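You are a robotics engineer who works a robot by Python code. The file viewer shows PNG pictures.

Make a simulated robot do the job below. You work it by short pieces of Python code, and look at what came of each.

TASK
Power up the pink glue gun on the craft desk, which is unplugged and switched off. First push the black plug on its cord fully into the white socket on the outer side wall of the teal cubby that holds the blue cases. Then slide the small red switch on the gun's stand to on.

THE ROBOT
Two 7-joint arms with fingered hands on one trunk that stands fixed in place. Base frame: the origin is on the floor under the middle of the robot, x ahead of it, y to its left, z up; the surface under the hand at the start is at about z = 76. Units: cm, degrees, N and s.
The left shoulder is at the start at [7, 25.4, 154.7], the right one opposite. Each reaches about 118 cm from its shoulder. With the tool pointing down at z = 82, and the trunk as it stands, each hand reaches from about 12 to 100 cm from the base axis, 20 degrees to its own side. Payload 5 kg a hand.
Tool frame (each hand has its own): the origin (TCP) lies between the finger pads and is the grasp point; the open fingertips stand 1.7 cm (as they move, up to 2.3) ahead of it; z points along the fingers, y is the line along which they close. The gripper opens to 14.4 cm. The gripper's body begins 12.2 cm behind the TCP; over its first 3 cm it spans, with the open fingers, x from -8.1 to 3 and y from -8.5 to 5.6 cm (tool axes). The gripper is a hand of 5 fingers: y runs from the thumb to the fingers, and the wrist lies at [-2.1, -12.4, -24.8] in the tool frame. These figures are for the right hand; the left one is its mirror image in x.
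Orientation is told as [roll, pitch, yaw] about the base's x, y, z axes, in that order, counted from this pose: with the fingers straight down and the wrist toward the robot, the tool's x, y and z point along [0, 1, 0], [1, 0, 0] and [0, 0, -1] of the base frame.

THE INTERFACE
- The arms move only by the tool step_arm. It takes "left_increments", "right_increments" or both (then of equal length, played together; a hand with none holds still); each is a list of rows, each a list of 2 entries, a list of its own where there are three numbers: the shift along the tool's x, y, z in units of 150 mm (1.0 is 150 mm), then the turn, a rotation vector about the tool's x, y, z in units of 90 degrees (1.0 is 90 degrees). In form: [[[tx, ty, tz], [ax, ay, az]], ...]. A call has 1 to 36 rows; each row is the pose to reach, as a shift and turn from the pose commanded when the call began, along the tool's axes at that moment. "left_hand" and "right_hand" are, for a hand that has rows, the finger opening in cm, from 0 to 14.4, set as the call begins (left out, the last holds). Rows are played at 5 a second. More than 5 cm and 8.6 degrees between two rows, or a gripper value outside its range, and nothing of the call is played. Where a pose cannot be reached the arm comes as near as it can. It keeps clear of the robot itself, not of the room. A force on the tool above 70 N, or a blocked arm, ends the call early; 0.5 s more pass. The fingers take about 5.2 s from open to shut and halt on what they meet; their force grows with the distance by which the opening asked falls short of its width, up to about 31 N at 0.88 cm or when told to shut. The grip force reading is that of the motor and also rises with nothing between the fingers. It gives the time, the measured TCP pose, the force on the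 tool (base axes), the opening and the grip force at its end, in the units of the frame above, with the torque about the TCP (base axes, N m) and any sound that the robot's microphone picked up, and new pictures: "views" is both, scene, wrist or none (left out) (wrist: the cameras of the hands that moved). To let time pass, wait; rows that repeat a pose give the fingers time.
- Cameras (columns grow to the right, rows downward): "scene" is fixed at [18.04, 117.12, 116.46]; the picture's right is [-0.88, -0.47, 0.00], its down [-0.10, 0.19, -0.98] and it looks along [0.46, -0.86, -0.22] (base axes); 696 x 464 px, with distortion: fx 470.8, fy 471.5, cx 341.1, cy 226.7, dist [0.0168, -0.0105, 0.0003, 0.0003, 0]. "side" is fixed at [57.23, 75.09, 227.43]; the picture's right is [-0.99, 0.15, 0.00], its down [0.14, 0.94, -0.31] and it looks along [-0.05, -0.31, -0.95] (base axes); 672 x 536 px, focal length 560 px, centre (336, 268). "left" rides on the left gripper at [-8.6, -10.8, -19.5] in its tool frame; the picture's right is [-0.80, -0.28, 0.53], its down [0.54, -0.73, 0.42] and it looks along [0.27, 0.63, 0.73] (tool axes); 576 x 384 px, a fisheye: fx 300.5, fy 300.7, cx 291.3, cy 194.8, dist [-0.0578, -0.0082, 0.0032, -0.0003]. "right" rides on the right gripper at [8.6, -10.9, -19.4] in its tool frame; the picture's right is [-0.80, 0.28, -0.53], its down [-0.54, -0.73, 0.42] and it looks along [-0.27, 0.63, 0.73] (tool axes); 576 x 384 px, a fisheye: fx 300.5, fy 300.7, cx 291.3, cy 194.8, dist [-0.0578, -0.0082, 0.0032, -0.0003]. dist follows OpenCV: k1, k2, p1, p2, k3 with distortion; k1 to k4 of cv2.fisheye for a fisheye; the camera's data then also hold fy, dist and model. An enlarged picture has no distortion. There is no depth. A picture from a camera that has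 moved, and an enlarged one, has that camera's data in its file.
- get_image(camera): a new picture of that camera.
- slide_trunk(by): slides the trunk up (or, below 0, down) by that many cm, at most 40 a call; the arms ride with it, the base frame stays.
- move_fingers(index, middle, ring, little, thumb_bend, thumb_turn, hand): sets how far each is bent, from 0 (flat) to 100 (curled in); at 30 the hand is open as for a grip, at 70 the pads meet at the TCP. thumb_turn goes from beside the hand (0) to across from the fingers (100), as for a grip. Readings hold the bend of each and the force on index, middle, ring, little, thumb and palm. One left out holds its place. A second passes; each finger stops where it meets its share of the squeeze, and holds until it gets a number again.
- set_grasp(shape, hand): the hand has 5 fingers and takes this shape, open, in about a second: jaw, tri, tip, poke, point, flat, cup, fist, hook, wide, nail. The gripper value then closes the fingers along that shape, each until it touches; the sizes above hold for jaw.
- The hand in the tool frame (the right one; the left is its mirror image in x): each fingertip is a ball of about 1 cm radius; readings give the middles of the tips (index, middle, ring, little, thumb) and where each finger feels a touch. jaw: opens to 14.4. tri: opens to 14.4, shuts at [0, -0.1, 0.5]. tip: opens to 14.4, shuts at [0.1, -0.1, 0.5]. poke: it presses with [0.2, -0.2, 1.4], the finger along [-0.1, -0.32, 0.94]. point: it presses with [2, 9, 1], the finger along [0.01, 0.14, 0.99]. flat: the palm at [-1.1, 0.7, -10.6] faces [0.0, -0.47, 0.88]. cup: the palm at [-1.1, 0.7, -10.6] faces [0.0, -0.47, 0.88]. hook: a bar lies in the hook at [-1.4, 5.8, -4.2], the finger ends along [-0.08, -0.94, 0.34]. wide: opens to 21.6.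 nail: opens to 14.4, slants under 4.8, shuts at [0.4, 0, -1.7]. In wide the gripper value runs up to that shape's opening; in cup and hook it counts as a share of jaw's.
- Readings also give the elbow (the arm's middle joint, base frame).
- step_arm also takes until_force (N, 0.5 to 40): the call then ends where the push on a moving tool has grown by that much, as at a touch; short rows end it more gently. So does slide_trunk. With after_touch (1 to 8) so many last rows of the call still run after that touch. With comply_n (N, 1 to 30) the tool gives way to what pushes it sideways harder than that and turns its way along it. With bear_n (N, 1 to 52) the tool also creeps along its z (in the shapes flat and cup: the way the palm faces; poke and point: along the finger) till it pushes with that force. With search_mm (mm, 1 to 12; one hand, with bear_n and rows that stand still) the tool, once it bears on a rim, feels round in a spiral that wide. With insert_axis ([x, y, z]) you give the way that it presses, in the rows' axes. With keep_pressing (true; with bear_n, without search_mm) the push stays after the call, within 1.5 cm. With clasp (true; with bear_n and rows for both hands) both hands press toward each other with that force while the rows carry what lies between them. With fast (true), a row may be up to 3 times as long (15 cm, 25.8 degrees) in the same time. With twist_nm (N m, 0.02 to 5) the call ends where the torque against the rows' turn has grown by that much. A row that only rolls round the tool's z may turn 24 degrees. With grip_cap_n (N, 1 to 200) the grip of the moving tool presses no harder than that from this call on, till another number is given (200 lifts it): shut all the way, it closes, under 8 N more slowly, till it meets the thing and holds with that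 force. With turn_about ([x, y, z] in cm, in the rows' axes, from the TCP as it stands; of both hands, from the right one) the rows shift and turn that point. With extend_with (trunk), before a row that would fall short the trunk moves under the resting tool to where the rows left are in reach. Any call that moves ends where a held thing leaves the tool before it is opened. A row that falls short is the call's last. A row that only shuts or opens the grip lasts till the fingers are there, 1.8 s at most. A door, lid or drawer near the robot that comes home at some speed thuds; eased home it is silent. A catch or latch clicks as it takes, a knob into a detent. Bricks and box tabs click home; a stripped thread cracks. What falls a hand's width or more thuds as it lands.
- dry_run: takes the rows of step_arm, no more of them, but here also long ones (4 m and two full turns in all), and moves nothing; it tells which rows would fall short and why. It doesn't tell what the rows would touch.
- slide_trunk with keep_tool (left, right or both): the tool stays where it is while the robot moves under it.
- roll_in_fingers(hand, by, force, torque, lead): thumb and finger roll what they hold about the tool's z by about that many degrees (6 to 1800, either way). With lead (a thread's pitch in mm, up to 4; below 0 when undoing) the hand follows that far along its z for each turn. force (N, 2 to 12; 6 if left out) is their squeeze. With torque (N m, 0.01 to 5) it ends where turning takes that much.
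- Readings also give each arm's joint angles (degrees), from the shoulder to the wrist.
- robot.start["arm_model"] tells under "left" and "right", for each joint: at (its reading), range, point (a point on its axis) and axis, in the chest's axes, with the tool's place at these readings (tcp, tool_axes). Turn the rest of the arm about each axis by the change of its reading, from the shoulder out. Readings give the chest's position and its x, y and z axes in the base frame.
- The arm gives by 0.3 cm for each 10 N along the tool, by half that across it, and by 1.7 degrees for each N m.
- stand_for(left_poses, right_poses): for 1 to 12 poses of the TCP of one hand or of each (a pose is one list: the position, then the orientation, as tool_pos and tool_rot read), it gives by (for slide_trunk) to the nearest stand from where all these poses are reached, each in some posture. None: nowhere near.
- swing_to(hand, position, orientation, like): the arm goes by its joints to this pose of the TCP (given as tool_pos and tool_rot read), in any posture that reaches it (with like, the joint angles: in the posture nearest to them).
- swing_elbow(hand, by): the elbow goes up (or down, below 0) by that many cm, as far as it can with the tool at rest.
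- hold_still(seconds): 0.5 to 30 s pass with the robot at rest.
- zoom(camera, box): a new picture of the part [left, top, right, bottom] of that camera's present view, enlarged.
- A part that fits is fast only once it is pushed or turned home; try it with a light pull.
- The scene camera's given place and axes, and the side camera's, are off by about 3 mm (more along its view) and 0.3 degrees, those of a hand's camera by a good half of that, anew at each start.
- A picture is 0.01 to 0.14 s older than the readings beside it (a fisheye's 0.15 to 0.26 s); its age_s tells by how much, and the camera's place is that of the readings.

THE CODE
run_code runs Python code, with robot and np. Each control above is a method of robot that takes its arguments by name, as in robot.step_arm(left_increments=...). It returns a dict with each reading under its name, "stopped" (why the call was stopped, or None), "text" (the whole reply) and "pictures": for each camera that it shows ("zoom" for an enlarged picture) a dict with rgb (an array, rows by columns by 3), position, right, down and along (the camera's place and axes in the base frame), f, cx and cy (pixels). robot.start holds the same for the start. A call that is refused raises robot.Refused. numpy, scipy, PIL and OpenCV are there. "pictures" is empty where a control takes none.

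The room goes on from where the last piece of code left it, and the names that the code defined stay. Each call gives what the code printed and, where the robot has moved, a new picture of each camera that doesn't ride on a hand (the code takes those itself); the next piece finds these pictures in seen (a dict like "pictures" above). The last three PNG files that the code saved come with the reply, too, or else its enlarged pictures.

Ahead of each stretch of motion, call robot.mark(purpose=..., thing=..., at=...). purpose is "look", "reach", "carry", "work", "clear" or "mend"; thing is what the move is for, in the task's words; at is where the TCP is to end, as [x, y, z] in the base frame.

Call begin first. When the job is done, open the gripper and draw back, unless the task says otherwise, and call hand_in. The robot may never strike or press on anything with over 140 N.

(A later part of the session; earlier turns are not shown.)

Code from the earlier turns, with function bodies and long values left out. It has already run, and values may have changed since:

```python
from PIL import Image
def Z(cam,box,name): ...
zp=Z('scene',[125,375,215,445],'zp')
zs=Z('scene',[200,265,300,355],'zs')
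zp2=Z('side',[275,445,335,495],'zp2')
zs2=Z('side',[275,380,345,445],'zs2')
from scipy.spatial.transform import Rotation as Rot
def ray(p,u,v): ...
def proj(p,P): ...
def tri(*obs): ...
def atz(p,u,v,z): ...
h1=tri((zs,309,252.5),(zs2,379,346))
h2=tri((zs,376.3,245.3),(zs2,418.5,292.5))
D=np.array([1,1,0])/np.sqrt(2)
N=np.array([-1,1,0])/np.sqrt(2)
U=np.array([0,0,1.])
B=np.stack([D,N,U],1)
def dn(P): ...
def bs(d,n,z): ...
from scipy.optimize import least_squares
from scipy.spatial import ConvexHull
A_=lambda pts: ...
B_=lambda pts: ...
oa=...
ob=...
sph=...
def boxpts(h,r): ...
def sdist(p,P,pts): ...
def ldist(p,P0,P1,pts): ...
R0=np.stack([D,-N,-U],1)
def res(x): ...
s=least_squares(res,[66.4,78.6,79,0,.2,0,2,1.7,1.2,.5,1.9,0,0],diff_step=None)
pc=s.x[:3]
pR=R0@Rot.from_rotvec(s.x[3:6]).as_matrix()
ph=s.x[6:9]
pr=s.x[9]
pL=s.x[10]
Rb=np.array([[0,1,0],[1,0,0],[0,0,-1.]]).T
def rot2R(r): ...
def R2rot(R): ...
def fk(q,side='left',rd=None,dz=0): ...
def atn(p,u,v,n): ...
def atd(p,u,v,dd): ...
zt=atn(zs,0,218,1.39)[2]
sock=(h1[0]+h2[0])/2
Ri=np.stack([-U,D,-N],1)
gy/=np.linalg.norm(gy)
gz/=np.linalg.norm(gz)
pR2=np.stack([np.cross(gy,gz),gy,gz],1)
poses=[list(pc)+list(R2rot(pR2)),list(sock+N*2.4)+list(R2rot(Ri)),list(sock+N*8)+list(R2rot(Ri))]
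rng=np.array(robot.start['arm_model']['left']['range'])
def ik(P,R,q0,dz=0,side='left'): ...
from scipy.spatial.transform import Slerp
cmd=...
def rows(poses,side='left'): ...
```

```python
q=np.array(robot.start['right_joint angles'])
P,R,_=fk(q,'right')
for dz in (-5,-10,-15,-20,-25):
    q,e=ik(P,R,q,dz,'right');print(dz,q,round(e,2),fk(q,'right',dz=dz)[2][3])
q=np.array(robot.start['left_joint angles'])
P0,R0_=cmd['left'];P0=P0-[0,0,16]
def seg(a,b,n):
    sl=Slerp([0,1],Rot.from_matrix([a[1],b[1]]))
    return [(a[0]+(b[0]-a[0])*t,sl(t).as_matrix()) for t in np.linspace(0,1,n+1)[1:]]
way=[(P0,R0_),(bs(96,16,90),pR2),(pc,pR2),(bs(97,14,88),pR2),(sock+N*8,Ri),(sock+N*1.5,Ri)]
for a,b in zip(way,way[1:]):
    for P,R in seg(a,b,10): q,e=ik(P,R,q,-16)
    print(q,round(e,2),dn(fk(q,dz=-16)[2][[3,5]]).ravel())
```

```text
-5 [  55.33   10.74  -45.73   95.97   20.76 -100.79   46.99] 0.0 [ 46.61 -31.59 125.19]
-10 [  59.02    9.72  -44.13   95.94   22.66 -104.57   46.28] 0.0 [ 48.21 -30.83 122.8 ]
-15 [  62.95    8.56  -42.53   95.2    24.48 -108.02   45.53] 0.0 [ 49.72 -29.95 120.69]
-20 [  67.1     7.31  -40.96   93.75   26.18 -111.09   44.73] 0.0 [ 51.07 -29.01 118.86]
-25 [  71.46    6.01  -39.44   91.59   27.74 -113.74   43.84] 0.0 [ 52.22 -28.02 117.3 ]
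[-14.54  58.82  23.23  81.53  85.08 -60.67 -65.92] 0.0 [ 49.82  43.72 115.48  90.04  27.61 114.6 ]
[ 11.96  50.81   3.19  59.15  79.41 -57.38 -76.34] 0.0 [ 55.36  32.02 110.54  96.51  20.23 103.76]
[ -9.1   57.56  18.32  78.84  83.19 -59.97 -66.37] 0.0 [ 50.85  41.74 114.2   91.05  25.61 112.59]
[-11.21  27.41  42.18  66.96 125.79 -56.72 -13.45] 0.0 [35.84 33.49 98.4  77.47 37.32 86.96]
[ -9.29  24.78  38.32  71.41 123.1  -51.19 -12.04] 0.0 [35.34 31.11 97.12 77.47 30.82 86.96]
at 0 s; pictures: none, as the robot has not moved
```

```python
robot.mark(purpose='reach',thing='black plug',at=[float(x) for x in pc])
r=robot.slide_trunk(by=-18,keep_tool='right');print(r['stopped'])
r=robot.set_grasp(shape='tri',hand='left');print(r['text'])
zh=Z('scene',[370,130,600,330],'zh')
```

```text
None
t: 4.3
left_tool_pos: [35.4, 48.89, 94.29]
left_tool_rot: [-0.2, 0.1, -0.1]
left_ft_force: [-0.1, -0.2, 0.7]
left_wrist_torque: [0.03, -0.01, 0.03]
left_finger_gap: 14.2
left_finger_force: 0.0
left_shape: tri
left_bend: [31.0, 30.0, 92.0, 92.0, 31.0, 97.0]
left_finger forces: [0.0, 0.1, 0.1, 0.1, 0.0, 0.0]
left_fingertips: [[-1.25, 8.1, 0.5], [1.32, 8.18, 0.58], [3.6, -0.97, -7.08], [5.23, -1.21, -7.96], [0.02, -8.28, 0.26]]
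left_joint angles: [-45.7, 30.5, 42.7, 144.3, 49.3, -71.7, 4.3]
left_elbow: [-19.29, 51.34, 107.15]
right_tool_pos: [80.64, 1.41, 122.4]
right_tool_rot: [-0.1, 0.1, 0.1]
right_ft_force: [0.0, 0.1, -0.8]
right_wrist_torque: [-0.01, 0.01, 0.01]
right_finger_gap: 14.39
right_finger_force: 0.0
right_shape: jaw
right_bend: [30.0, 30.0, 30.0, 30.0, 30.0, 97.0]
right_finger forces: [0.1, 0.0, 0.0, 0.0, 0.0, 0.0]
right_fingertips: [[0.95, 8.06, 0.49], [-1.63, 8.17, 0.62], [-3.91, 8.2, 0.04], [-6.11, 8.01, -2.63], [-0.09, -8.19, 0.2]]
right_joint angles: [65.4, 7.8, -41.5, 94.4, 25.5, -110.0, 45.0]
right_elbow: [50.67, -29.33, 119.66]
trunk travel left (down, up): [-46.4, 47.6]
chest position: [0.5, 0.26, 136.63]
chest axes: [[1.0, 0.0, -0.0036], [0.0, 1.0, -0.0019], [0.0036, 0.0019, 1.0]]
zh (460, 696, 3) {'position': array([ 18.04, 117.12, 116.46]), 'right': array([-0.88, -0.47,  0.  ]), 'down': array([-0.1 ,  0.19, -0.98]), 'along': array([ 0.46, -0.86, -0.22]), 'f': 1084.5, 'cx': 17.9, 'cy': 222.3, 'age_s': 0.047}
at 4 s; pictures: scene, side, zh.png
```

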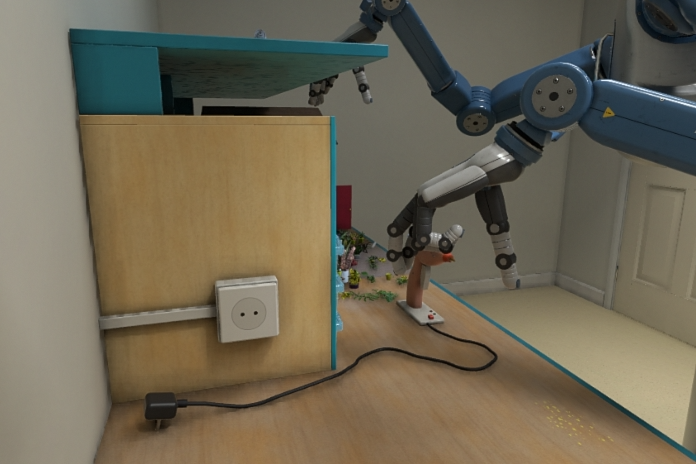

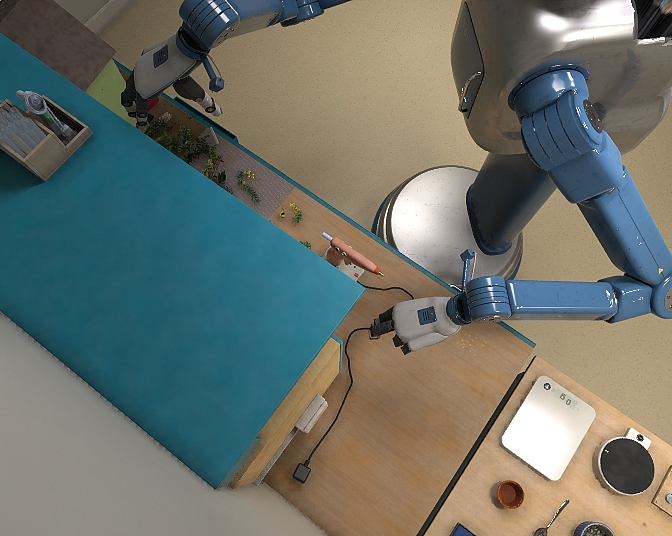

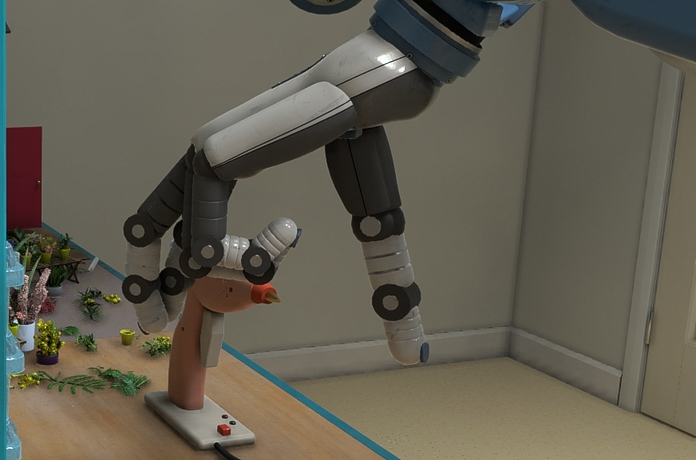

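```python
def pose(r,side='left'): return np.array(r[side+'_tool_pos']),rot2R(r[side+'_tool_rot'])
T=pose(r)
def intool(p,u,v,x,T):
    o,d=ray(p,u,v);o=T[1].T@(o-T[0]);d=T[1].T@d
    return o+d*(x-o[0])/d[0]
for n,uv,x in [('mid PIP',(139,230),2.4),('mid DIP',(135,289),2.3),('mid tip',(152,320),1.32),('knuckle',(191,141),1.5),('PIP out',(123,228),2.4),('th IP',(391,301),1.1),('th tip',(405,348),0),('th MCP',(371,225),1),('ring PIP',(195,262),4.7),('little PIP',(207,250),7)]:
    print(n,intool(zh,*uv,x,T))
p=robot.get_image(camera='left')['pictures']['left'];lf2=p
Image.fromarray(p['rgb']).resize((1152,768),Image.LANCZOS).save('left.png')
u,v=proj(p,[44.5,29.13,77.8])[0];print(u,v)
zl=Z('left',[int(u-48),int(v-38),int(u+48),int(v+26)],'zl')
```

```text
mid PIP [ 2.4   8.81 -5.97]
mid DIP [ 2.3   9.05 -1.83]
mid tip [1.32 8.15 0.51]
knuckle [  1.5    5.71 -12.04]
PIP out [ 2.4   9.97 -5.98]
th IP [ 1.1  -7.31 -2.97]
th tip [ 0.   -8.19  0.27]
th MCP [ 1.   -5.8  -7.57]
ring PIP [ 4.7   4.07 -4.89]
little PIP [ 7.    2.56 -6.36]
454.02780902399013 154.8273467457911
zl (576, 576, 3) {'position': array([ 24.38,  40.34, 113.78]), 'right': array([-0.28, -0.8 , -0.53]), 'down': array([-0.73,  0.54, -0.42]), 'along': array([ 0.62,  0.27, -0.73]), 'f': 1115.8, 'cx': -452.9, 'cy': 509.3, 'age_s': 0.156}
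at 4 s; pictures: left.png, zl.png
```

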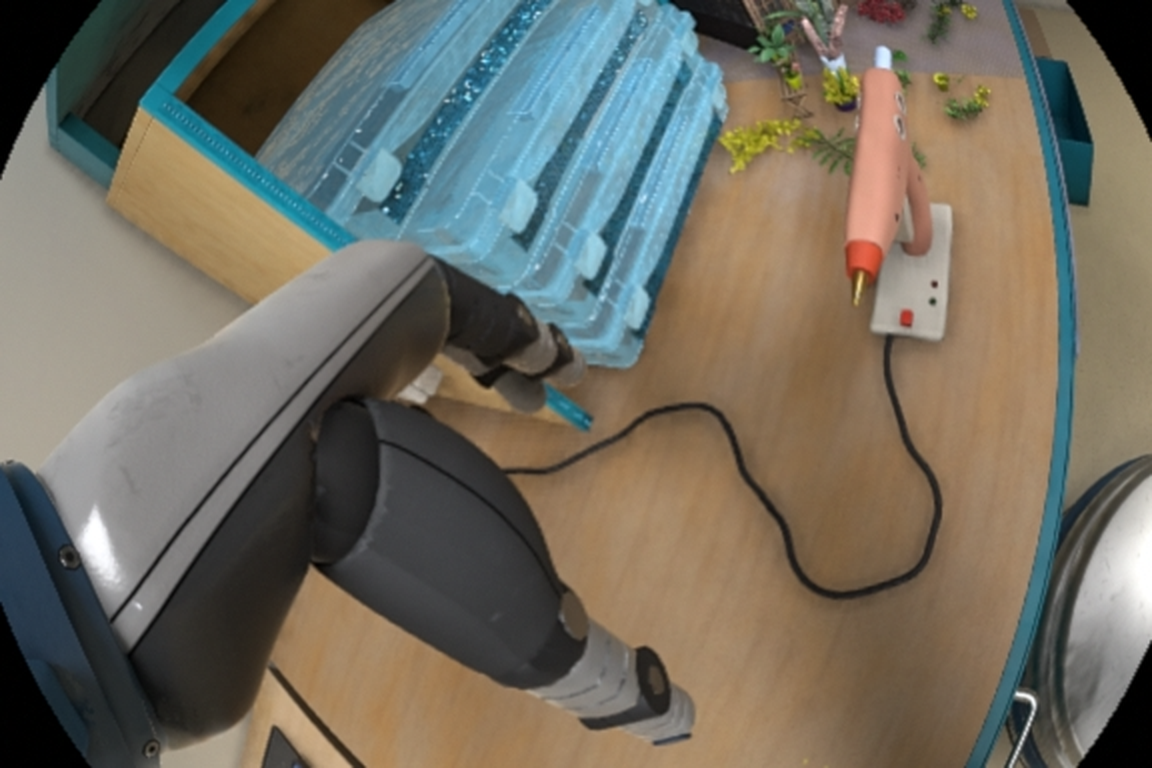

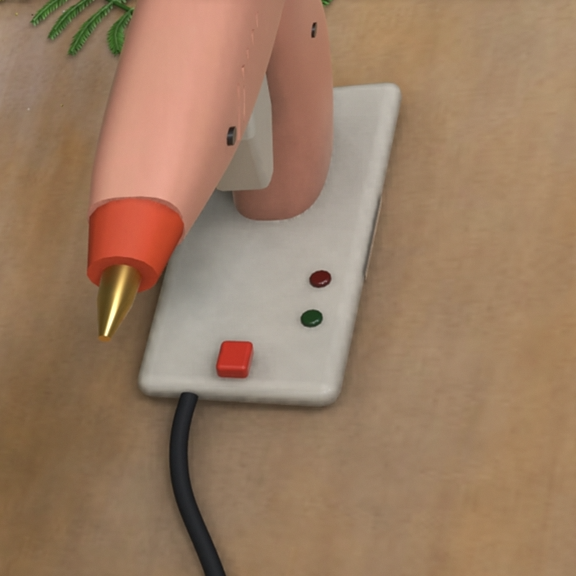

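```python
cmd['left']=pose(r);cmd['right']=pose(r,'right')
def Rx(a): return Rot.from_euler('x',a,degrees=True).as_matrix()
def Ry(a): return Rot.from_euler('y',a,degrees=True).as_matrix()
def Rz(a): return Rot.from_euler('z',a,degrees=True).as_matrix()
from math import comb
def bez(Ps,Ra,Rb_,n,ease=True):
    sl=Slerp([0,1],Rot.from_matrix([Ra,Rb_]));out=[];k=len(Ps)-1
    for t in np.linspace(0,1,n+1)[1:]:
        if ease: t=0.4*t+0.6*(3*t*t-2*t**3)
        t=min(t,1)
        out.append((sum(comb(k,i)*t**i*(1-t)**(k-i)*np.array(P) for i,P in enumerate(Ps)),sl(t).as_matrix()))
    return out
def brief(r,side='left'):
    print('stopped:',r['stopped'],'t',r['t'])
    for l in r['text'].split('\n'):
        if not l.startswith(('right_' if side=='left' else 'left_','chest axes','t:','trunk')): print(l)
    print('TCP dnz',dn(r[side+'_tool_pos']))
def go(poses,side='left',show=True,**kw):
    r=robot.step_arm(**{side+'_increments':rows(poses,side)},**kw)
    if r['stopped'] or any(k in kw for k in('bear_n','comply_n')): cmd[side]=pose(r,side)
    else: cmd[side]=poses[-1]
    if show: brief(r,side)
    return r
Rpre=pR2@Rx(-20);print(Rpre.T@B)
Ppre=pc+pR2@[0,-2.0,-5.0]
path=bez([cmd['left'][0],bs(68,22,94),bs(99,22,90),Ppre],cmd['left'][1],Rpre,20)
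for P,R in path: print(dn(P),dn(P+R@[-2,9,-5]))
d=robot.dry_run(left_increments=rows(path))['text'];print(d)
if 'short' not in d:
    r=go(path,left_hand=4.8,views='wrist')
    Image.fromarray(r['pictures']['left']['rgb']).resize((1152,768),Image.LANCZOS).save('left.png')
    za=Z('scene',[90,290,270,445],'za');zb=Z('side',[255,425,355,505],'zb')
```

```text
[[ 0.96  0.16  0.24]
 [ 0.07 -0.94  0.33]
 [ 0.28 -0.3  -0.91]]
[60.25 10.43 94.26] [65.04  2.59 99.34]
[61.24 11.54 94.2 ] [65.8   3.64 99.39]
[62.62 12.8  94.1 ] [66.89  4.83 99.42]
[64.42 14.11 93.95] [68.35  6.06 99.41]
[66.65 15.38 93.72] [70.21  7.28 99.34]
[69.31 16.55 93.41] [72.45  8.39 99.19]
[72.34 17.55 93.01] [75.03  9.34 98.96]
[75.65 18.31 92.52] [77.87 10.08 98.63]
[79.15 18.8  91.95] [80.86 10.56 98.21]
[82.69 18.99 91.29] [83.9  10.78 97.7 ]
[86.16 18.88 90.56] [86.86 10.71 97.1 ]
[89.41 18.48 89.77] [89.61 10.37 96.43]
[92.34 17.8  88.95] [92.06  9.79 95.7 ]
[94.86 16.9  88.1 ] [94.11  8.99 94.94]
[96.91 15.83 87.26] [95.73  8.02 94.17]
[98.49 14.64 86.45] [96.92  6.96 93.41]
[99.61 13.43 85.69] [97.69  5.86 92.69]
[100.33  12.26  85.02] [98.11  4.8  92.05]
[100.74  11.22  84.45] [98.27  3.86 91.5 ]
[100.94  10.39  84.02] [98.28  3.1  91.08]
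every row is in reach
left fingertips at the last pose, as now bent (base frame): [[69.2, 72.7, 86.2], [70.7, 74.6, 86.7], [62.2, 82.2, 91.2], [62.6, 83.6, 92.4], [58.0, 83.7, 81.2]]
stopped: None t 9.5
left_tool_pos: [63.91, 78.57, 84.28]
left_tool_rot: [15.0, -19.3, -40.6]
left_ft_force: [-0.3, -0.2, 0.0]
left_wrist_torque: [0.02, 0.01, 0.04]
left_finger_gap: 4.72
left_finger_force: 0.0
left_shape: tri
left_bend: [57.0, 57.0, 95.0, 96.0, 57.0, 100.0]
left_finger forces: [0.0, 0.1, 0.0, 0.1, 0.1, 0.0]
left_fingertips: [[-1.24, 3.46, 0.61], [1.15, 3.39, 0.58], [3.55, -1.0, -7.85], [5.03, -1.25, -8.77], [-0.03, -3.51, 0.4]]
left_joint angles: [0.8, 50.3, 20.6, 63.3, 100.7, -63.2, -91.6]
left_elbow: [10.65, 61.98, 107.62]
left joints allow a turn about the tool's z of: [100.0, -290.0]
chest position: [0.72, 0.47, 136.61]
TCP dnz [100.75  10.37  84.28]
za (460, 696, 3) {'position': array([ 18.04, 117.12, 116.46]), 'right': array([-0.88, -0.47,  0.  ]), 'down': array([-0.1 ,  0.19, -0.98]), 'along': array([ 0.46, -0.86, -0.22]), 'f': 1403.1, 'cx': 826.3, 'cy': -187.7, 'age_s': 0.045}
zb (536, 672, 3) {'position': array([ 57.23,  75.09, 227.43]), 'right': array([-0.99,  0.15,  0.  ]), 'down': array([ 0.14,  0.94, -0.31]), 'along': array([-0.05, -0.31, -0.95]), 'f': 3755.5, 'cx': 543.7, 'cy': -1051.9, 'age_s': 0.034}
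at 9 s; pictures: scene, side, left.png, za.png, zb.png
```

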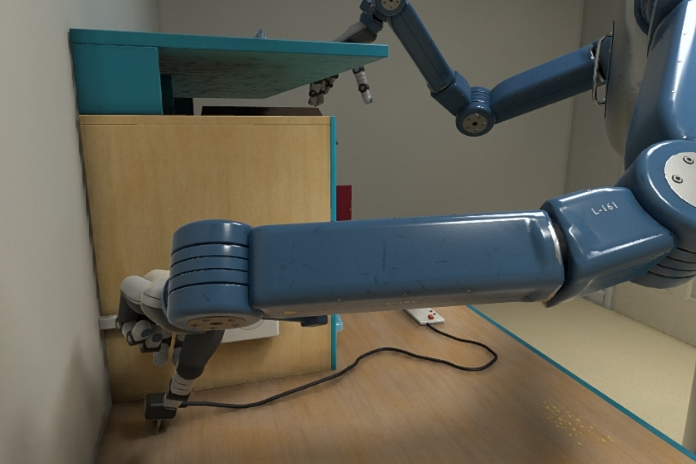

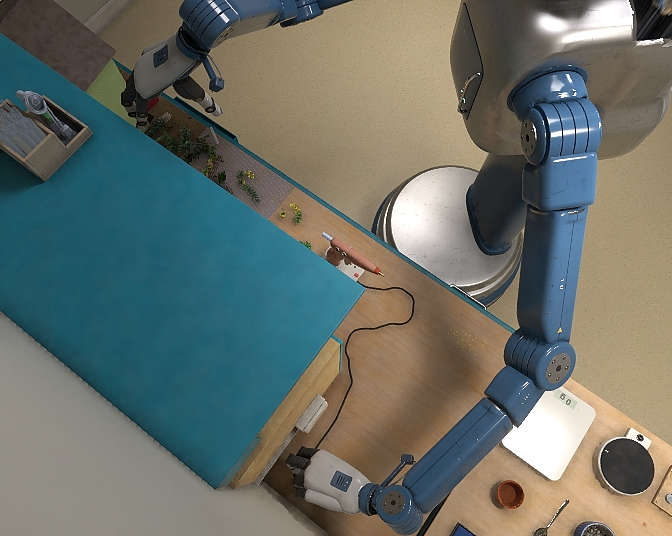

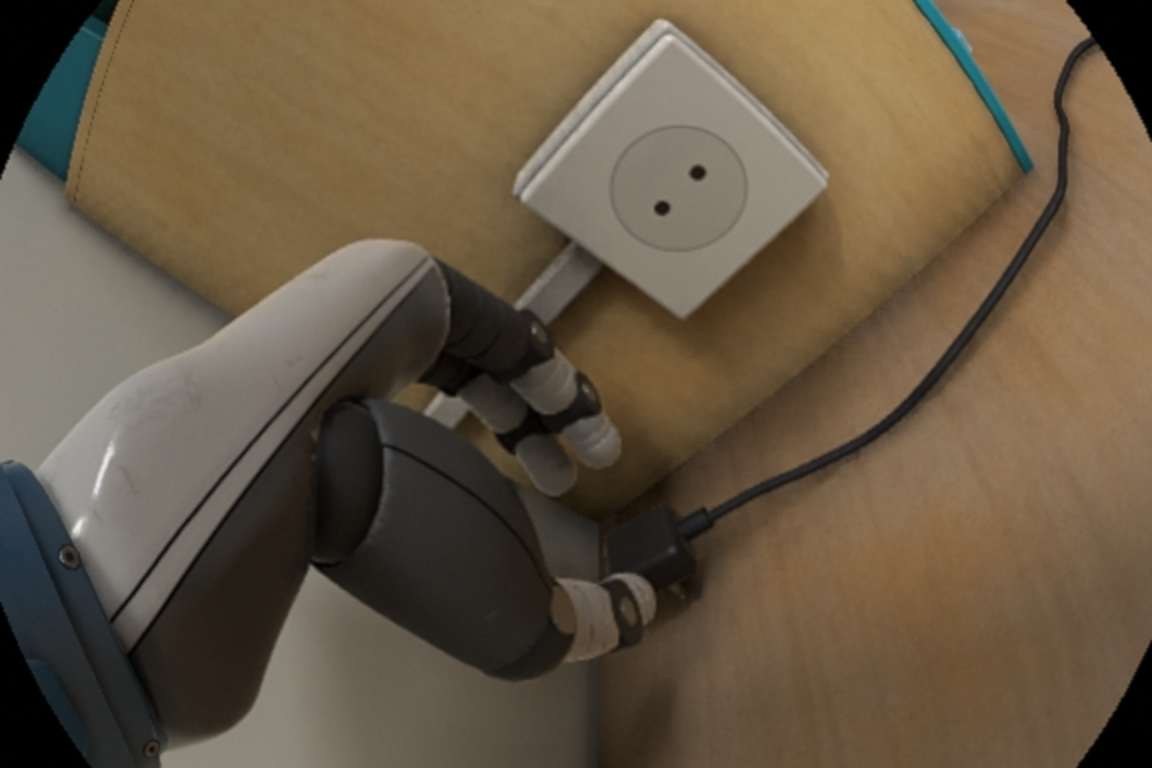

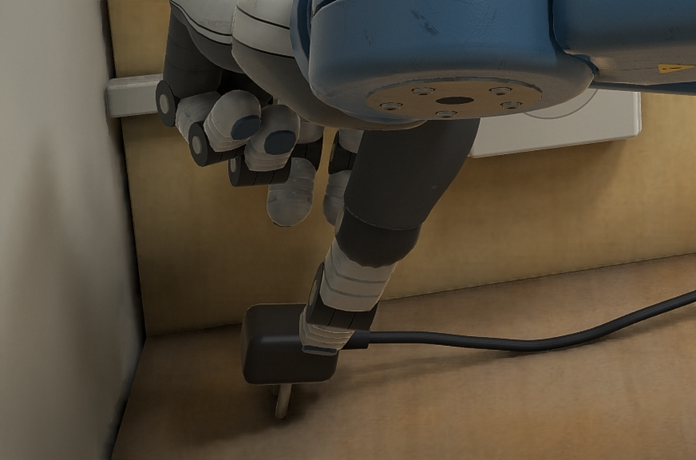

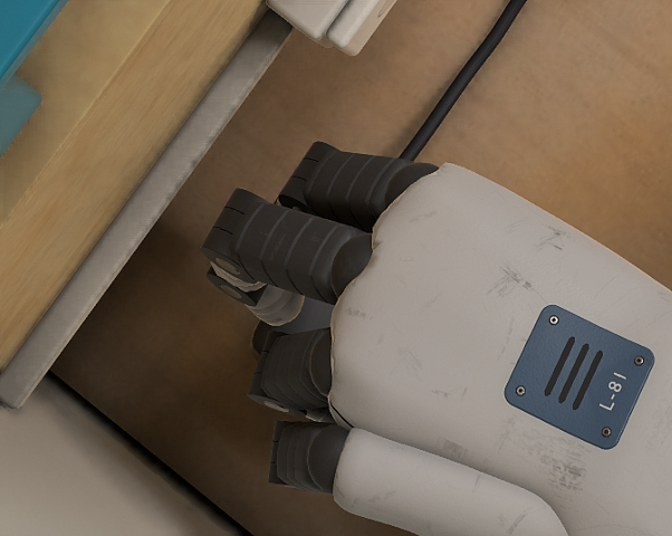

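```python
T1=pose(r);r1=r
l1=r['pictures']['left']
print('mid PIP out',intool(zb,220,218,1.3,T1),'mid PIP c',intool(zb,226,268,2.4,T1),'DIP',intool(zb,230,289,2.3,T1),'idx PIP',intool(zb,299,168,-1.2,T1))
tips=np.array(r['left_fingertips'])@T1[1].T+T1[0]
print('tips in za',proj(za,tips))
zl1=Z('left',[285,235,375,315],'zl1');zl2=Z('left',[295,55,385,135],'zl2')
from PIL import ImageDraw
def drawplug(p,c,R,name,extra=None,gam=0.7,sc=2):
    im=Image.fromarray((255*(p['rgb']/255.)**gam).astype(np.uint8));im=im.resize((im.width*sc,im.height*sc),Image.BICUBIC);d=ImageDraw.Draw(im)
    S=lambda P:(proj(p,P)+.5)*sc-.5
    q=S(boxpts(ph,pr)@R.T+c);H=q[ConvexHull(q).vertices]
    d.line([tuple(x) for x in np.vstack([H,H[:1]])],fill=(0,255,0))
    for s_ in(-.95,.95):
        d.line([tuple(x) for x in S([c+R@[0,s_,ph[2]],c+R@[0,s_,ph[2]+pL]])],fill=(255,0,0))
    d.line([tuple(x) for x in S([c+R@[-2,0,-.2],c+R@[-3.4,0,-.2]])],fill=(255,255,0))
    if extra is not None:
        for u,v in S(extra): d.ellipse([u-3,v-3,u+3,v+3],outline=(0,255,255))
    im.save(name+'.png')
drawplug(zl1,pc,pR,'zl1',tips)
print(proj(zl2,[h1[0],h2[0]]))
drawplug(za,pc,pR,'za',tips)
```

```text
mid PIP out [ 1.3   8.48 -6.03] mid PIP c [ 2.4   7.23 -5.19] DIP [ 2.3   5.86 -2.14] idx PIP [-1.2   7.24 -7.45]
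tips in za [[339.73 206.  ]
 [285.57 205.97]
 [269.35 130.74]
 [233.96 115.86]
 [322.28 324.31]]
zl1 (576, 576, 3) {'position': array([43.17, 78.62, 96.21]), 'right': array([-0.43, -0.46, -0.78]), 'down': array([-0.04,  0.87, -0.49]), 'along': array([ 0.9 , -0.18, -0.39]), 'f': 1743.0, 'cx': 38.5, 'cy': -214.9, 'age_s': 0.154}
zl2 (576, 576, 3) {'position': array([43.17, 78.62, 96.21]), 'right': array([-0.43, -0.46, -0.78]), 'down': array([-0.04,  0.87, -0.49]), 'along': array([ 0.9 , -0.18, -0.39]), 'f': 1668.4, 'cx': -21.0, 'cy': 901.2, 'age_s': 0.154}
[[212.91 345.35]
 [323.89 227.39]]
at 9 s; pictures: zl2.png, zl1.png, za.png
```

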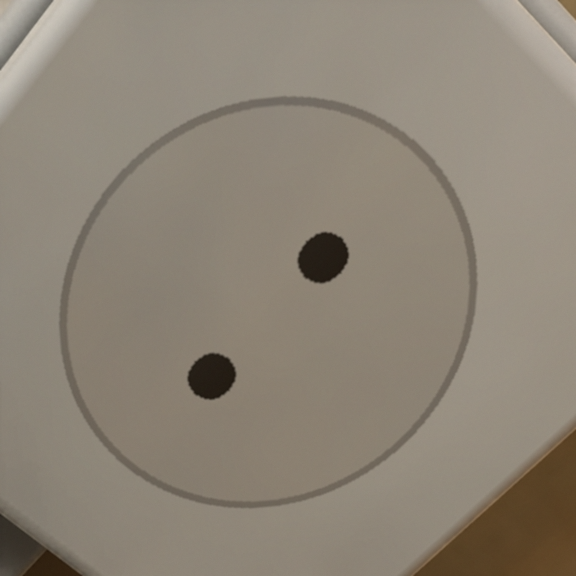

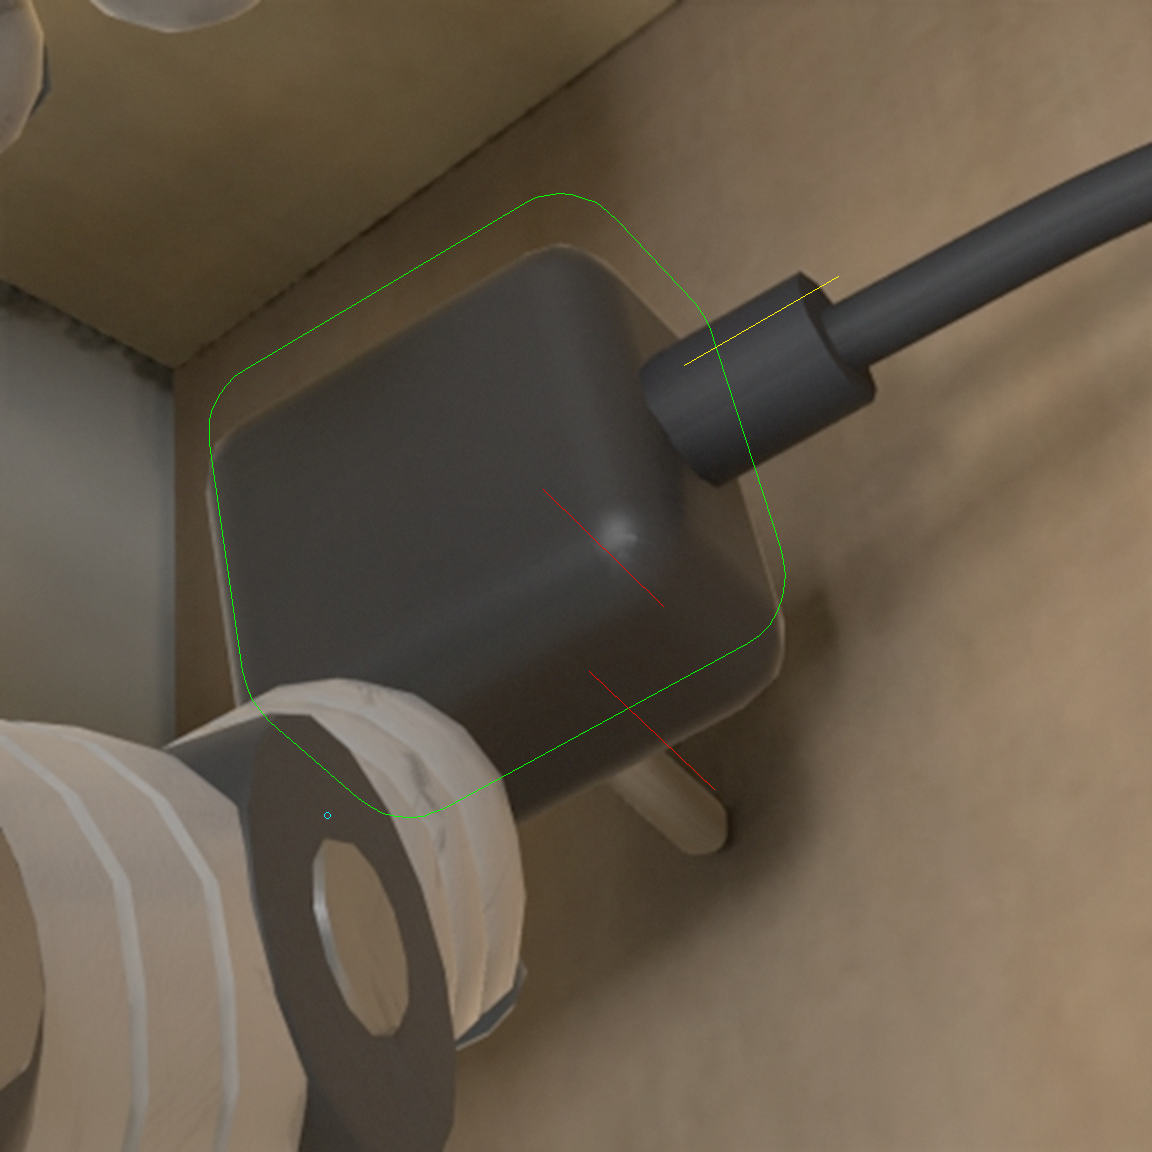

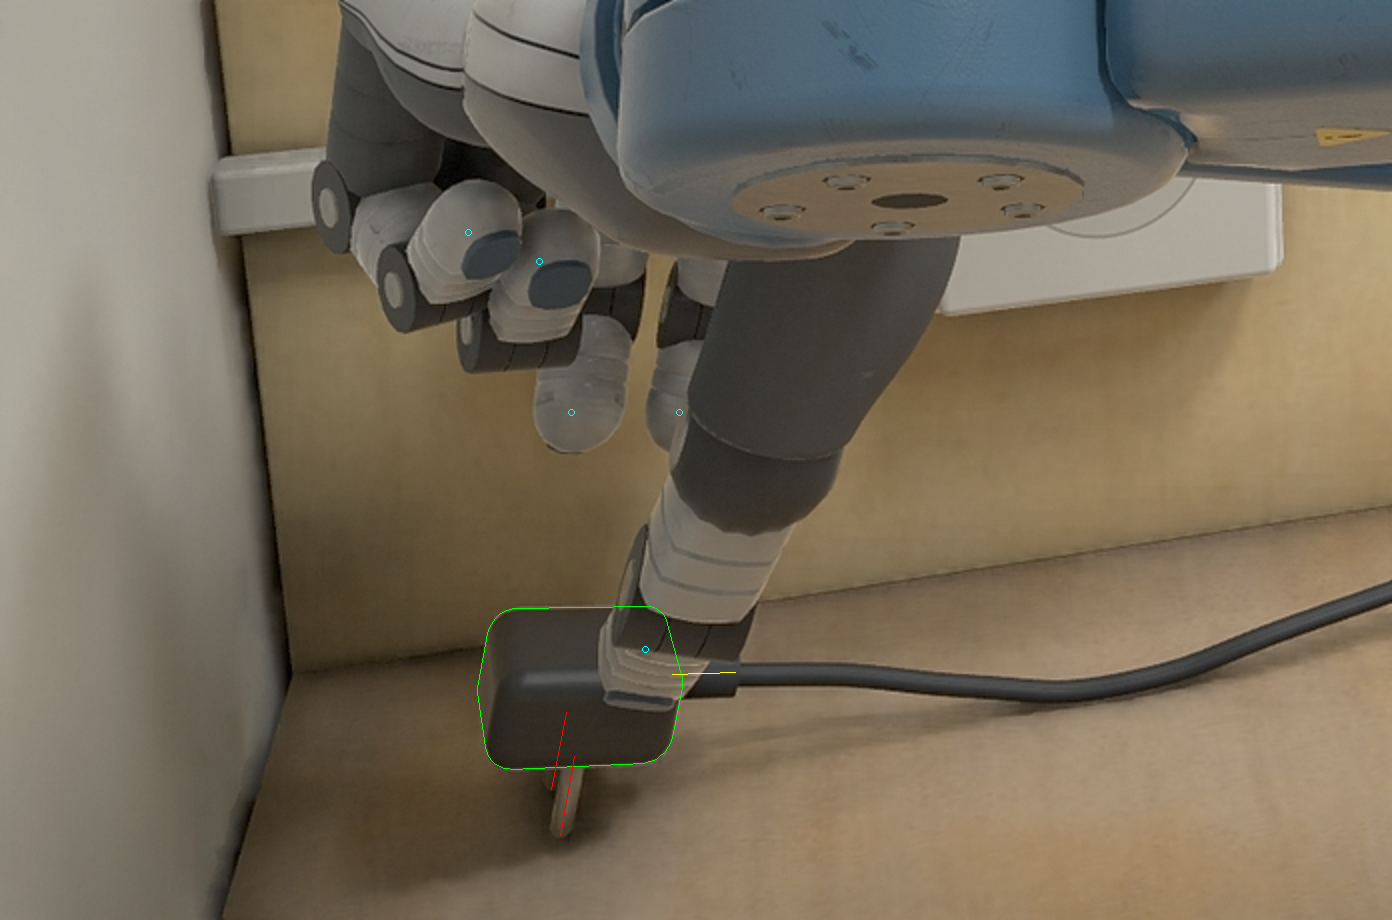

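```python
def drawtips(p,tips,name,sc=2,rad=1.0):
    im=Image.fromarray((255*(p['rgb']/255.)**.7).astype(np.uint8));im=im.resize((im.width*sc,im.height*sc),Image.BICUBIC);d=ImageDraw.Draw(im)
    for t in tips:
        q=(proj(p,boxpts([rad]*3,rad)+t)+.5)*sc-.5;H=q[ConvexHull(q).vertices]
        d.line([tuple(x) for x in np.vstack([H,H[:1]])],fill=(0,255,0))
    im.save(name+'.png')
zl3=Z('left',[240,180,330,260],'zl3');drawtips(zl3,tips,'zl3')
za3=Z('scene',[125,305,215,375],'za3');drawtips(za3,tips,'za3')
```

```text
zl3 (576, 576, 3) {'position': array([43.17, 78.62, 96.21]), 'right': array([-0.43, -0.46, -0.78]), 'down': array([-0.04,  0.87, -0.49]), 'along': array([ 0.9 , -0.18, -0.39]), 'f': 1868.5, 'cx': 328.8, 'cy': 125.4, 'age_s': 0.154}
za3 (460, 696, 3) {'position': array([ 18.04, 117.12, 116.46]), 'right': array([-0.88, -0.47,  0.  ]), 'down': array([-0.1 ,  0.19, -0.98]), 'along': array([ 0.46, -0.86, -0.22]), 'f': 3102.6, 'cx': 1472.3, 'cy': -513.6, 'age_s': 0.045}
at 9 s; pictures: zl3.png, za3.png
```

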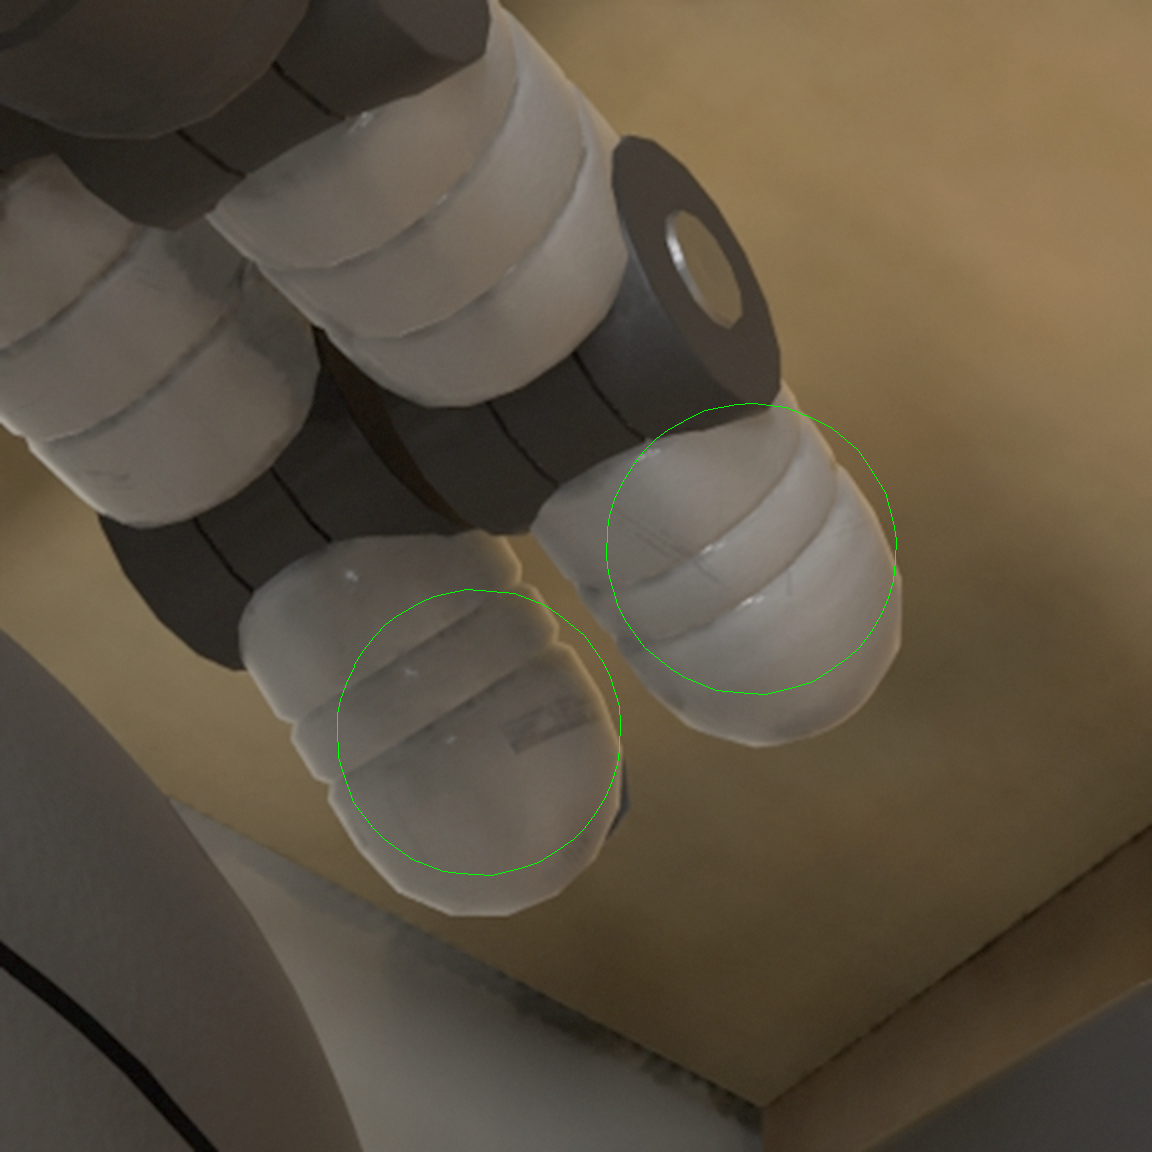

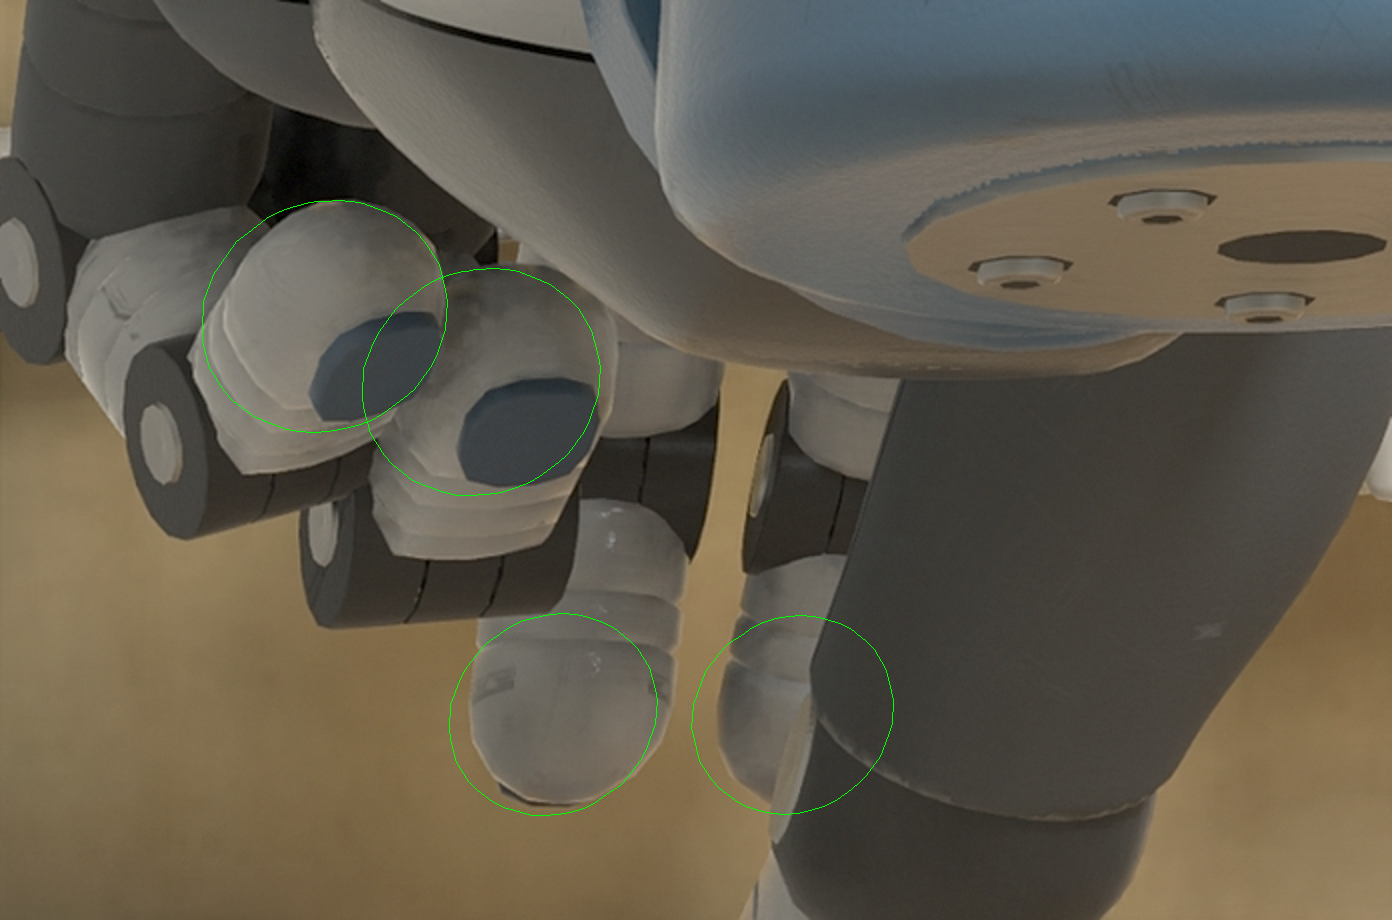

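```python
off=bs(.15,0,-.1)
r=robot.move_fingers(index=48,middle=48,thumb_bend=66,hand='left');brief(r)
T1=pose(r)
zb=Z('side',[265,430,335,486],'zb')
```

```text
stopped: None t 10.3
left_tool_pos: [63.92, 78.57, 84.27]
left_tool_rot: [15.0, -19.3, -40.6]
left_ft_force: [0.7, -0.7, -0.3]
left_mean force: [0.02, -0.13, -0.04]
left_wrist_torque: [0.0, 0.02, -0.02]
left_finger_gap: 5.35
left_finger_force: 0.1
left_shape: fingers
left_bend: [48.0, 48.0, 95.0, 96.0, 66.0, 100.0]
left_finger forces: [0.0, 0.0, 0.1, 0.0, 0.0, 0.0]
left_fingertips: [[-0.94, 4.96, 0.56], [1.49, 4.92, 0.51], [3.55, -1.0, -7.85], [5.03, -1.25, -8.77], [-0.24, -1.95, 0.5]]
left_joint angles: [0.9, 50.3, 20.6, 63.2, 100.7, -63.3, -91.6]
left_elbow: [10.65, 61.98, 107.62]
chest position: [0.73, 0.48, 136.61]
TCP dnz [100.76  10.36  84.27]
zb (536, 672, 3) {'position': array([ 57.23,  75.09, 227.43]), 'right': array([-0.99,  0.15,  0.  ]), 'down': array([ 0.14,  0.94, -0.31]), 'along': array([-0.05, -0.31, -0.95]), 'f': 5364.9, 'cx': 680.6, 'cy': -1550.6, 'age_s': 0.022}
at 10 s; pictures: scene, side, zb.png
```

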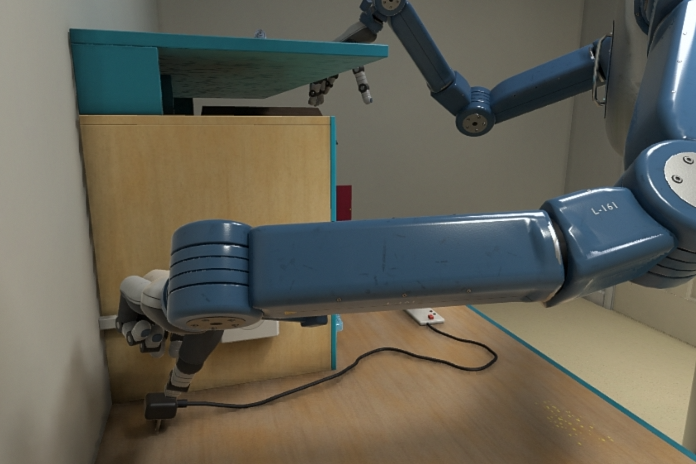

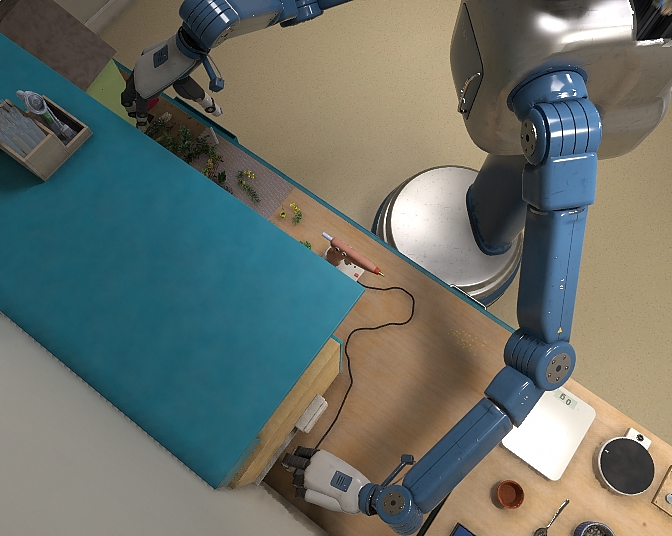

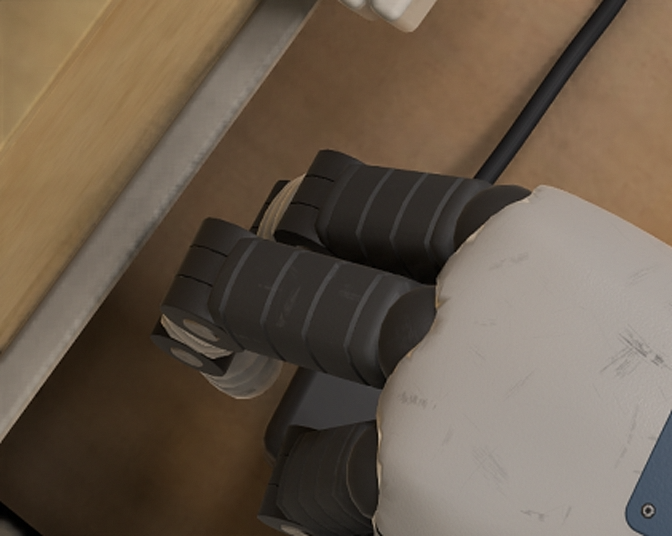

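```python
def intoolz(p,u,v,z,T):
    o,d=ray(p,u,v);o=T[1].T@(o-T[0]);d=T[1].T@d
    return o+d*(z-o[2])/d[2]
print('PIP',intoolz(zb,199,329,-5.4,T1),'DIP',intoolz(zb,186,357,-1.4,T1),'tip',intoolz(zb,243,361,.5,T1))
ft=np.array(r['left_fingertips'])
mcp=np.array([1.4,4.6,-11.2]);pip=np.array([1.45,7.85,-5.4]);dip=np.array([1.5,6.8,-1.4])
S=[(mcp+(pip-mcp)*t,1.2) for t in np.linspace(0,1,8)]+[(pip+(dip-pip)*t,1.05) for t in np.linspace(0,1,5)]
S+=[(np.array([-1.2,3.6,-12])+(np.array([-1.1,6.7,-6.1])-[-1.2,3.6,-12])*t,1.2) for t in np.linspace(0,1,8)]
def bd(P,lo,hi): return np.linalg.norm(np.maximum(np.maximum(np.array(lo)-P,P-np.array(hi)),0))
pcT=pc+off
def clear(P,R):
    w=min(dn(P+R@s)[1]-1.39-a for s,a in S)
    c=min(bd(dn(P+R@s),[90,0,88.2],[111,2.45,89.85])-a for s,a in S)
    k=min(bd(dn(P+R@s),[85.5,0,84.6],[94.5,4.5,93.5])-a for s,a in S)
    t=[pR2.T@(P+R@ft[i]-pcT) for i in(0,1,4)]
    return np.array([w,c,k]),np.array([bd(x,-ph,ph)-1.05 for x in t]),np.array(t).ravel()
gc=np.array([0.05,1.47,0.53])
def gp(tilt,dy,dz):
    R=pR2@Rx(-tilt);return pcT+pR2@[0,dy,dz]-R@gc,R
print(pR2.T@(T1[0]+T1[1]@gc-pcT))
path=[gp(*a) for a in [(19.5,-.3,-4.8),(18,-.1,-3.9),(16,0,-3.0),(13.5,0,-2.1),(11,0,-1.3),(8.5,0,-.7),(7,0,-.35),(6,0,-.2)]]
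for P,R in [T1]+path: print(*clear(P,R))
```

```text
PIP [ 2.67  7.95 -5.4 ] DIP [ 2.58  6.77 -1.4 ] tip [1.55 4.87 0.5 ]
[-0.19 -0.46 -5.43]
[2.18 1.12 2.93] [4.45 4.48 2.59] [-1.19  2.83 -6.59  1.24  2.78 -6.62 -0.47 -3.69 -4.29]
[2.05 1.03 3.21] [3.85 3.87 2.01] [-0.99  3.   -5.94  1.44  2.95 -5.97 -0.29 -3.53 -3.69]
[1.72 0.78 3.33] [2.98 3.   1.27] [-0.99  3.23 -4.95  1.44  3.17 -4.99 -0.29 -3.36 -2.87]
[1.4  0.34 3.45] [2.12 2.13 0.72] [-0.99  3.36 -3.93  1.44  3.31 -3.97 -0.29 -3.3  -2.09]
[1.13 0.07 3.56] [1.3  1.3  0.52] [-0.99  3.4  -2.89  1.44  3.35 -2.92 -0.29 -3.33 -1.33]
[0.86 0.02 3.62] [0.77 0.75 0.55] [-0.99  3.43 -1.94  1.44  3.38 -1.98 -0.29 -3.36 -0.68]
[0.6  0.3  3.61] [0.64 0.59 0.57] [-0.99  3.46 -1.19  1.44  3.41 -1.23 -0.29 -3.39 -0.22]
[0.44 0.47 3.58] [0.65 0.61 0.58] [-0.99  3.47 -0.75  1.44  3.42 -0.79 -0.29 -3.4   0.04]
[0.34 0.46 3.55] [0.66 0.61 0.59] [-0.99  3.47 -0.53  1.44  3.43 -0.58 -0.29 -3.4   0.13]
at 10 s; pictures: none, as the robot has not moved
```

```python
path=[gp(*a) for a in [(20,-.4,-4.8),(19.5,-.3,-3.9),(18.5,-.2,-3.0),(17,-.2,-2.1),(15,-.2,-1.3),(12.5,-.2,-.7),(10,-.15,-.3),(7.5,-.1,-.15)]]
for P,R in path: print(*clear(P,R))
cmd['left']=T1
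r=go(path,until_force=4)
T2=pose(r);print(*clear(*T2))
tips=np.array(r['left_fingertips'])@T2[1].T+T2[0]
zl1=Z('left',[245,195,365,315],'zl1');za=Z('scene',[120,365,215,440],'za');zb=Z('side',[265,430,335,486],'zb')
```

```text
[2.18 1.17 3.25] [3.85 3.87 2.04] [-0.99  2.89 -5.97  1.44  2.84 -6.   -0.29 -3.62 -3.66]
[2.09 1.11 3.42] [2.99 3.   1.33] [-0.99  3.   -5.04  1.44  2.95 -5.07 -0.29 -3.53 -2.79]
[1.91 0.85 3.59] [2.14 2.15 0.8 ] [-0.99  3.12 -4.08  1.44  3.07 -4.11 -0.29 -3.45 -1.94]
[1.76 0.7  3.74] [1.3  1.3  0.66] [-0.99  3.15 -3.09  1.44  3.09 -3.13 -0.29 -3.48 -1.13]
[1.54 0.52 3.86] [0.67 0.65 0.7 ] [-0.99  3.18 -2.17  1.44  3.13 -2.21 -0.29 -3.51 -0.44]
[1.26 0.62 3.89] [0.42 0.37 0.73] [-0.99  3.21 -1.43  1.44  3.16 -1.47 -0.29 -3.55  0.01]
[0.93 0.74 3.84] [0.48 0.43 0.71] [-0.99  3.29 -0.88  1.44  3.24 -0.92 -0.29 -3.52  0.26]
[0.6  0.69 3.7 ] [0.55 0.5  0.68] [-0.99  3.36 -0.58  1.44  3.32 -0.62 -0.29 -3.49  0.27]
stopped: None t 13.0
left_tool_pos: [65.18, 79.55, 79.57]
left_tool_rot: [13.8, -7.4, -36.9]
left_ft_force: [-0.6, -0.7, 0.0]
left_wrist_torque: [0.04, -0.03, 0.01]
left_finger_gap: 5.34
left_finger_force: 0.1
left_shape: fingers
left_bend: [48.0, 48.0, 95.0, 96.0, 66.0, 100.0]
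left_finger forces: [0.0, 0.0, 0.0, 0.1, 0.1, 0.0]
left_fingertips: [[-0.94, 4.96, 0.56], [1.49, 4.92, 0.51], [3.55, -1.0, -7.85], [5.03, -1.25, -8.77], [-0.24, -1.95, 0.5]]
left_joint angles: [6.3, 51.9, 10.2, 60.9, 89.4, -58.5, -83.0]
left_elbow: [13.85, 62.56, 108.98]
left joints allow a turn about the tool's z of: [100.0, -260.0]
chest position: [0.76, 0.46, 136.61]
TCP dnz [102.34  10.16  79.57]
[0.59 0.64 3.89] [0.62 0.56 0.62] [-0.8   3.43 -0.59  1.63  3.37 -0.62 -0.15 -3.43  0.26]
zl1 (576, 576, 3) {'position': array([46.98, 77.  , 94.78]), 'right': array([-0.54, -0.4 , -0.74]), 'down': array([-0.17,  0.91, -0.37]), 'along': array([ 0.82, -0.08, -0.56]), 'f': 1314.6, 'cx': 220.1, 'cy': -0.8, 'age_s': 0.152}
za (460, 696, 3) {'position': array([ 18.04, 117.12, 116.46]), 'right': array([-0.88, -0.47,  0.  ]), 'down': array([-0.1 ,  0.19, -0.98]), 'along': array([ 0.46, -0.86, -0.22]), 'f': 2900.6, 'cx': 1413.3, 'cy': -847.0, 'age_s': 0.043}
zb (536, 672, 3) {'position': array([ 57.23,  75.09, 227.43]), 'right': array([-0.99,  0.15,  0.  ]), 'down': array([ 0.14,  0.94, -0.31]), 'along': array([-0.05, -0.31, -0.95]), 'f': 5364.9, 'cx': 680.6, 'cy': -1550.6, 'age_s': 0.032}
at 13 s; pictures: scene, side, zl1.png, za.png, zb.png
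```

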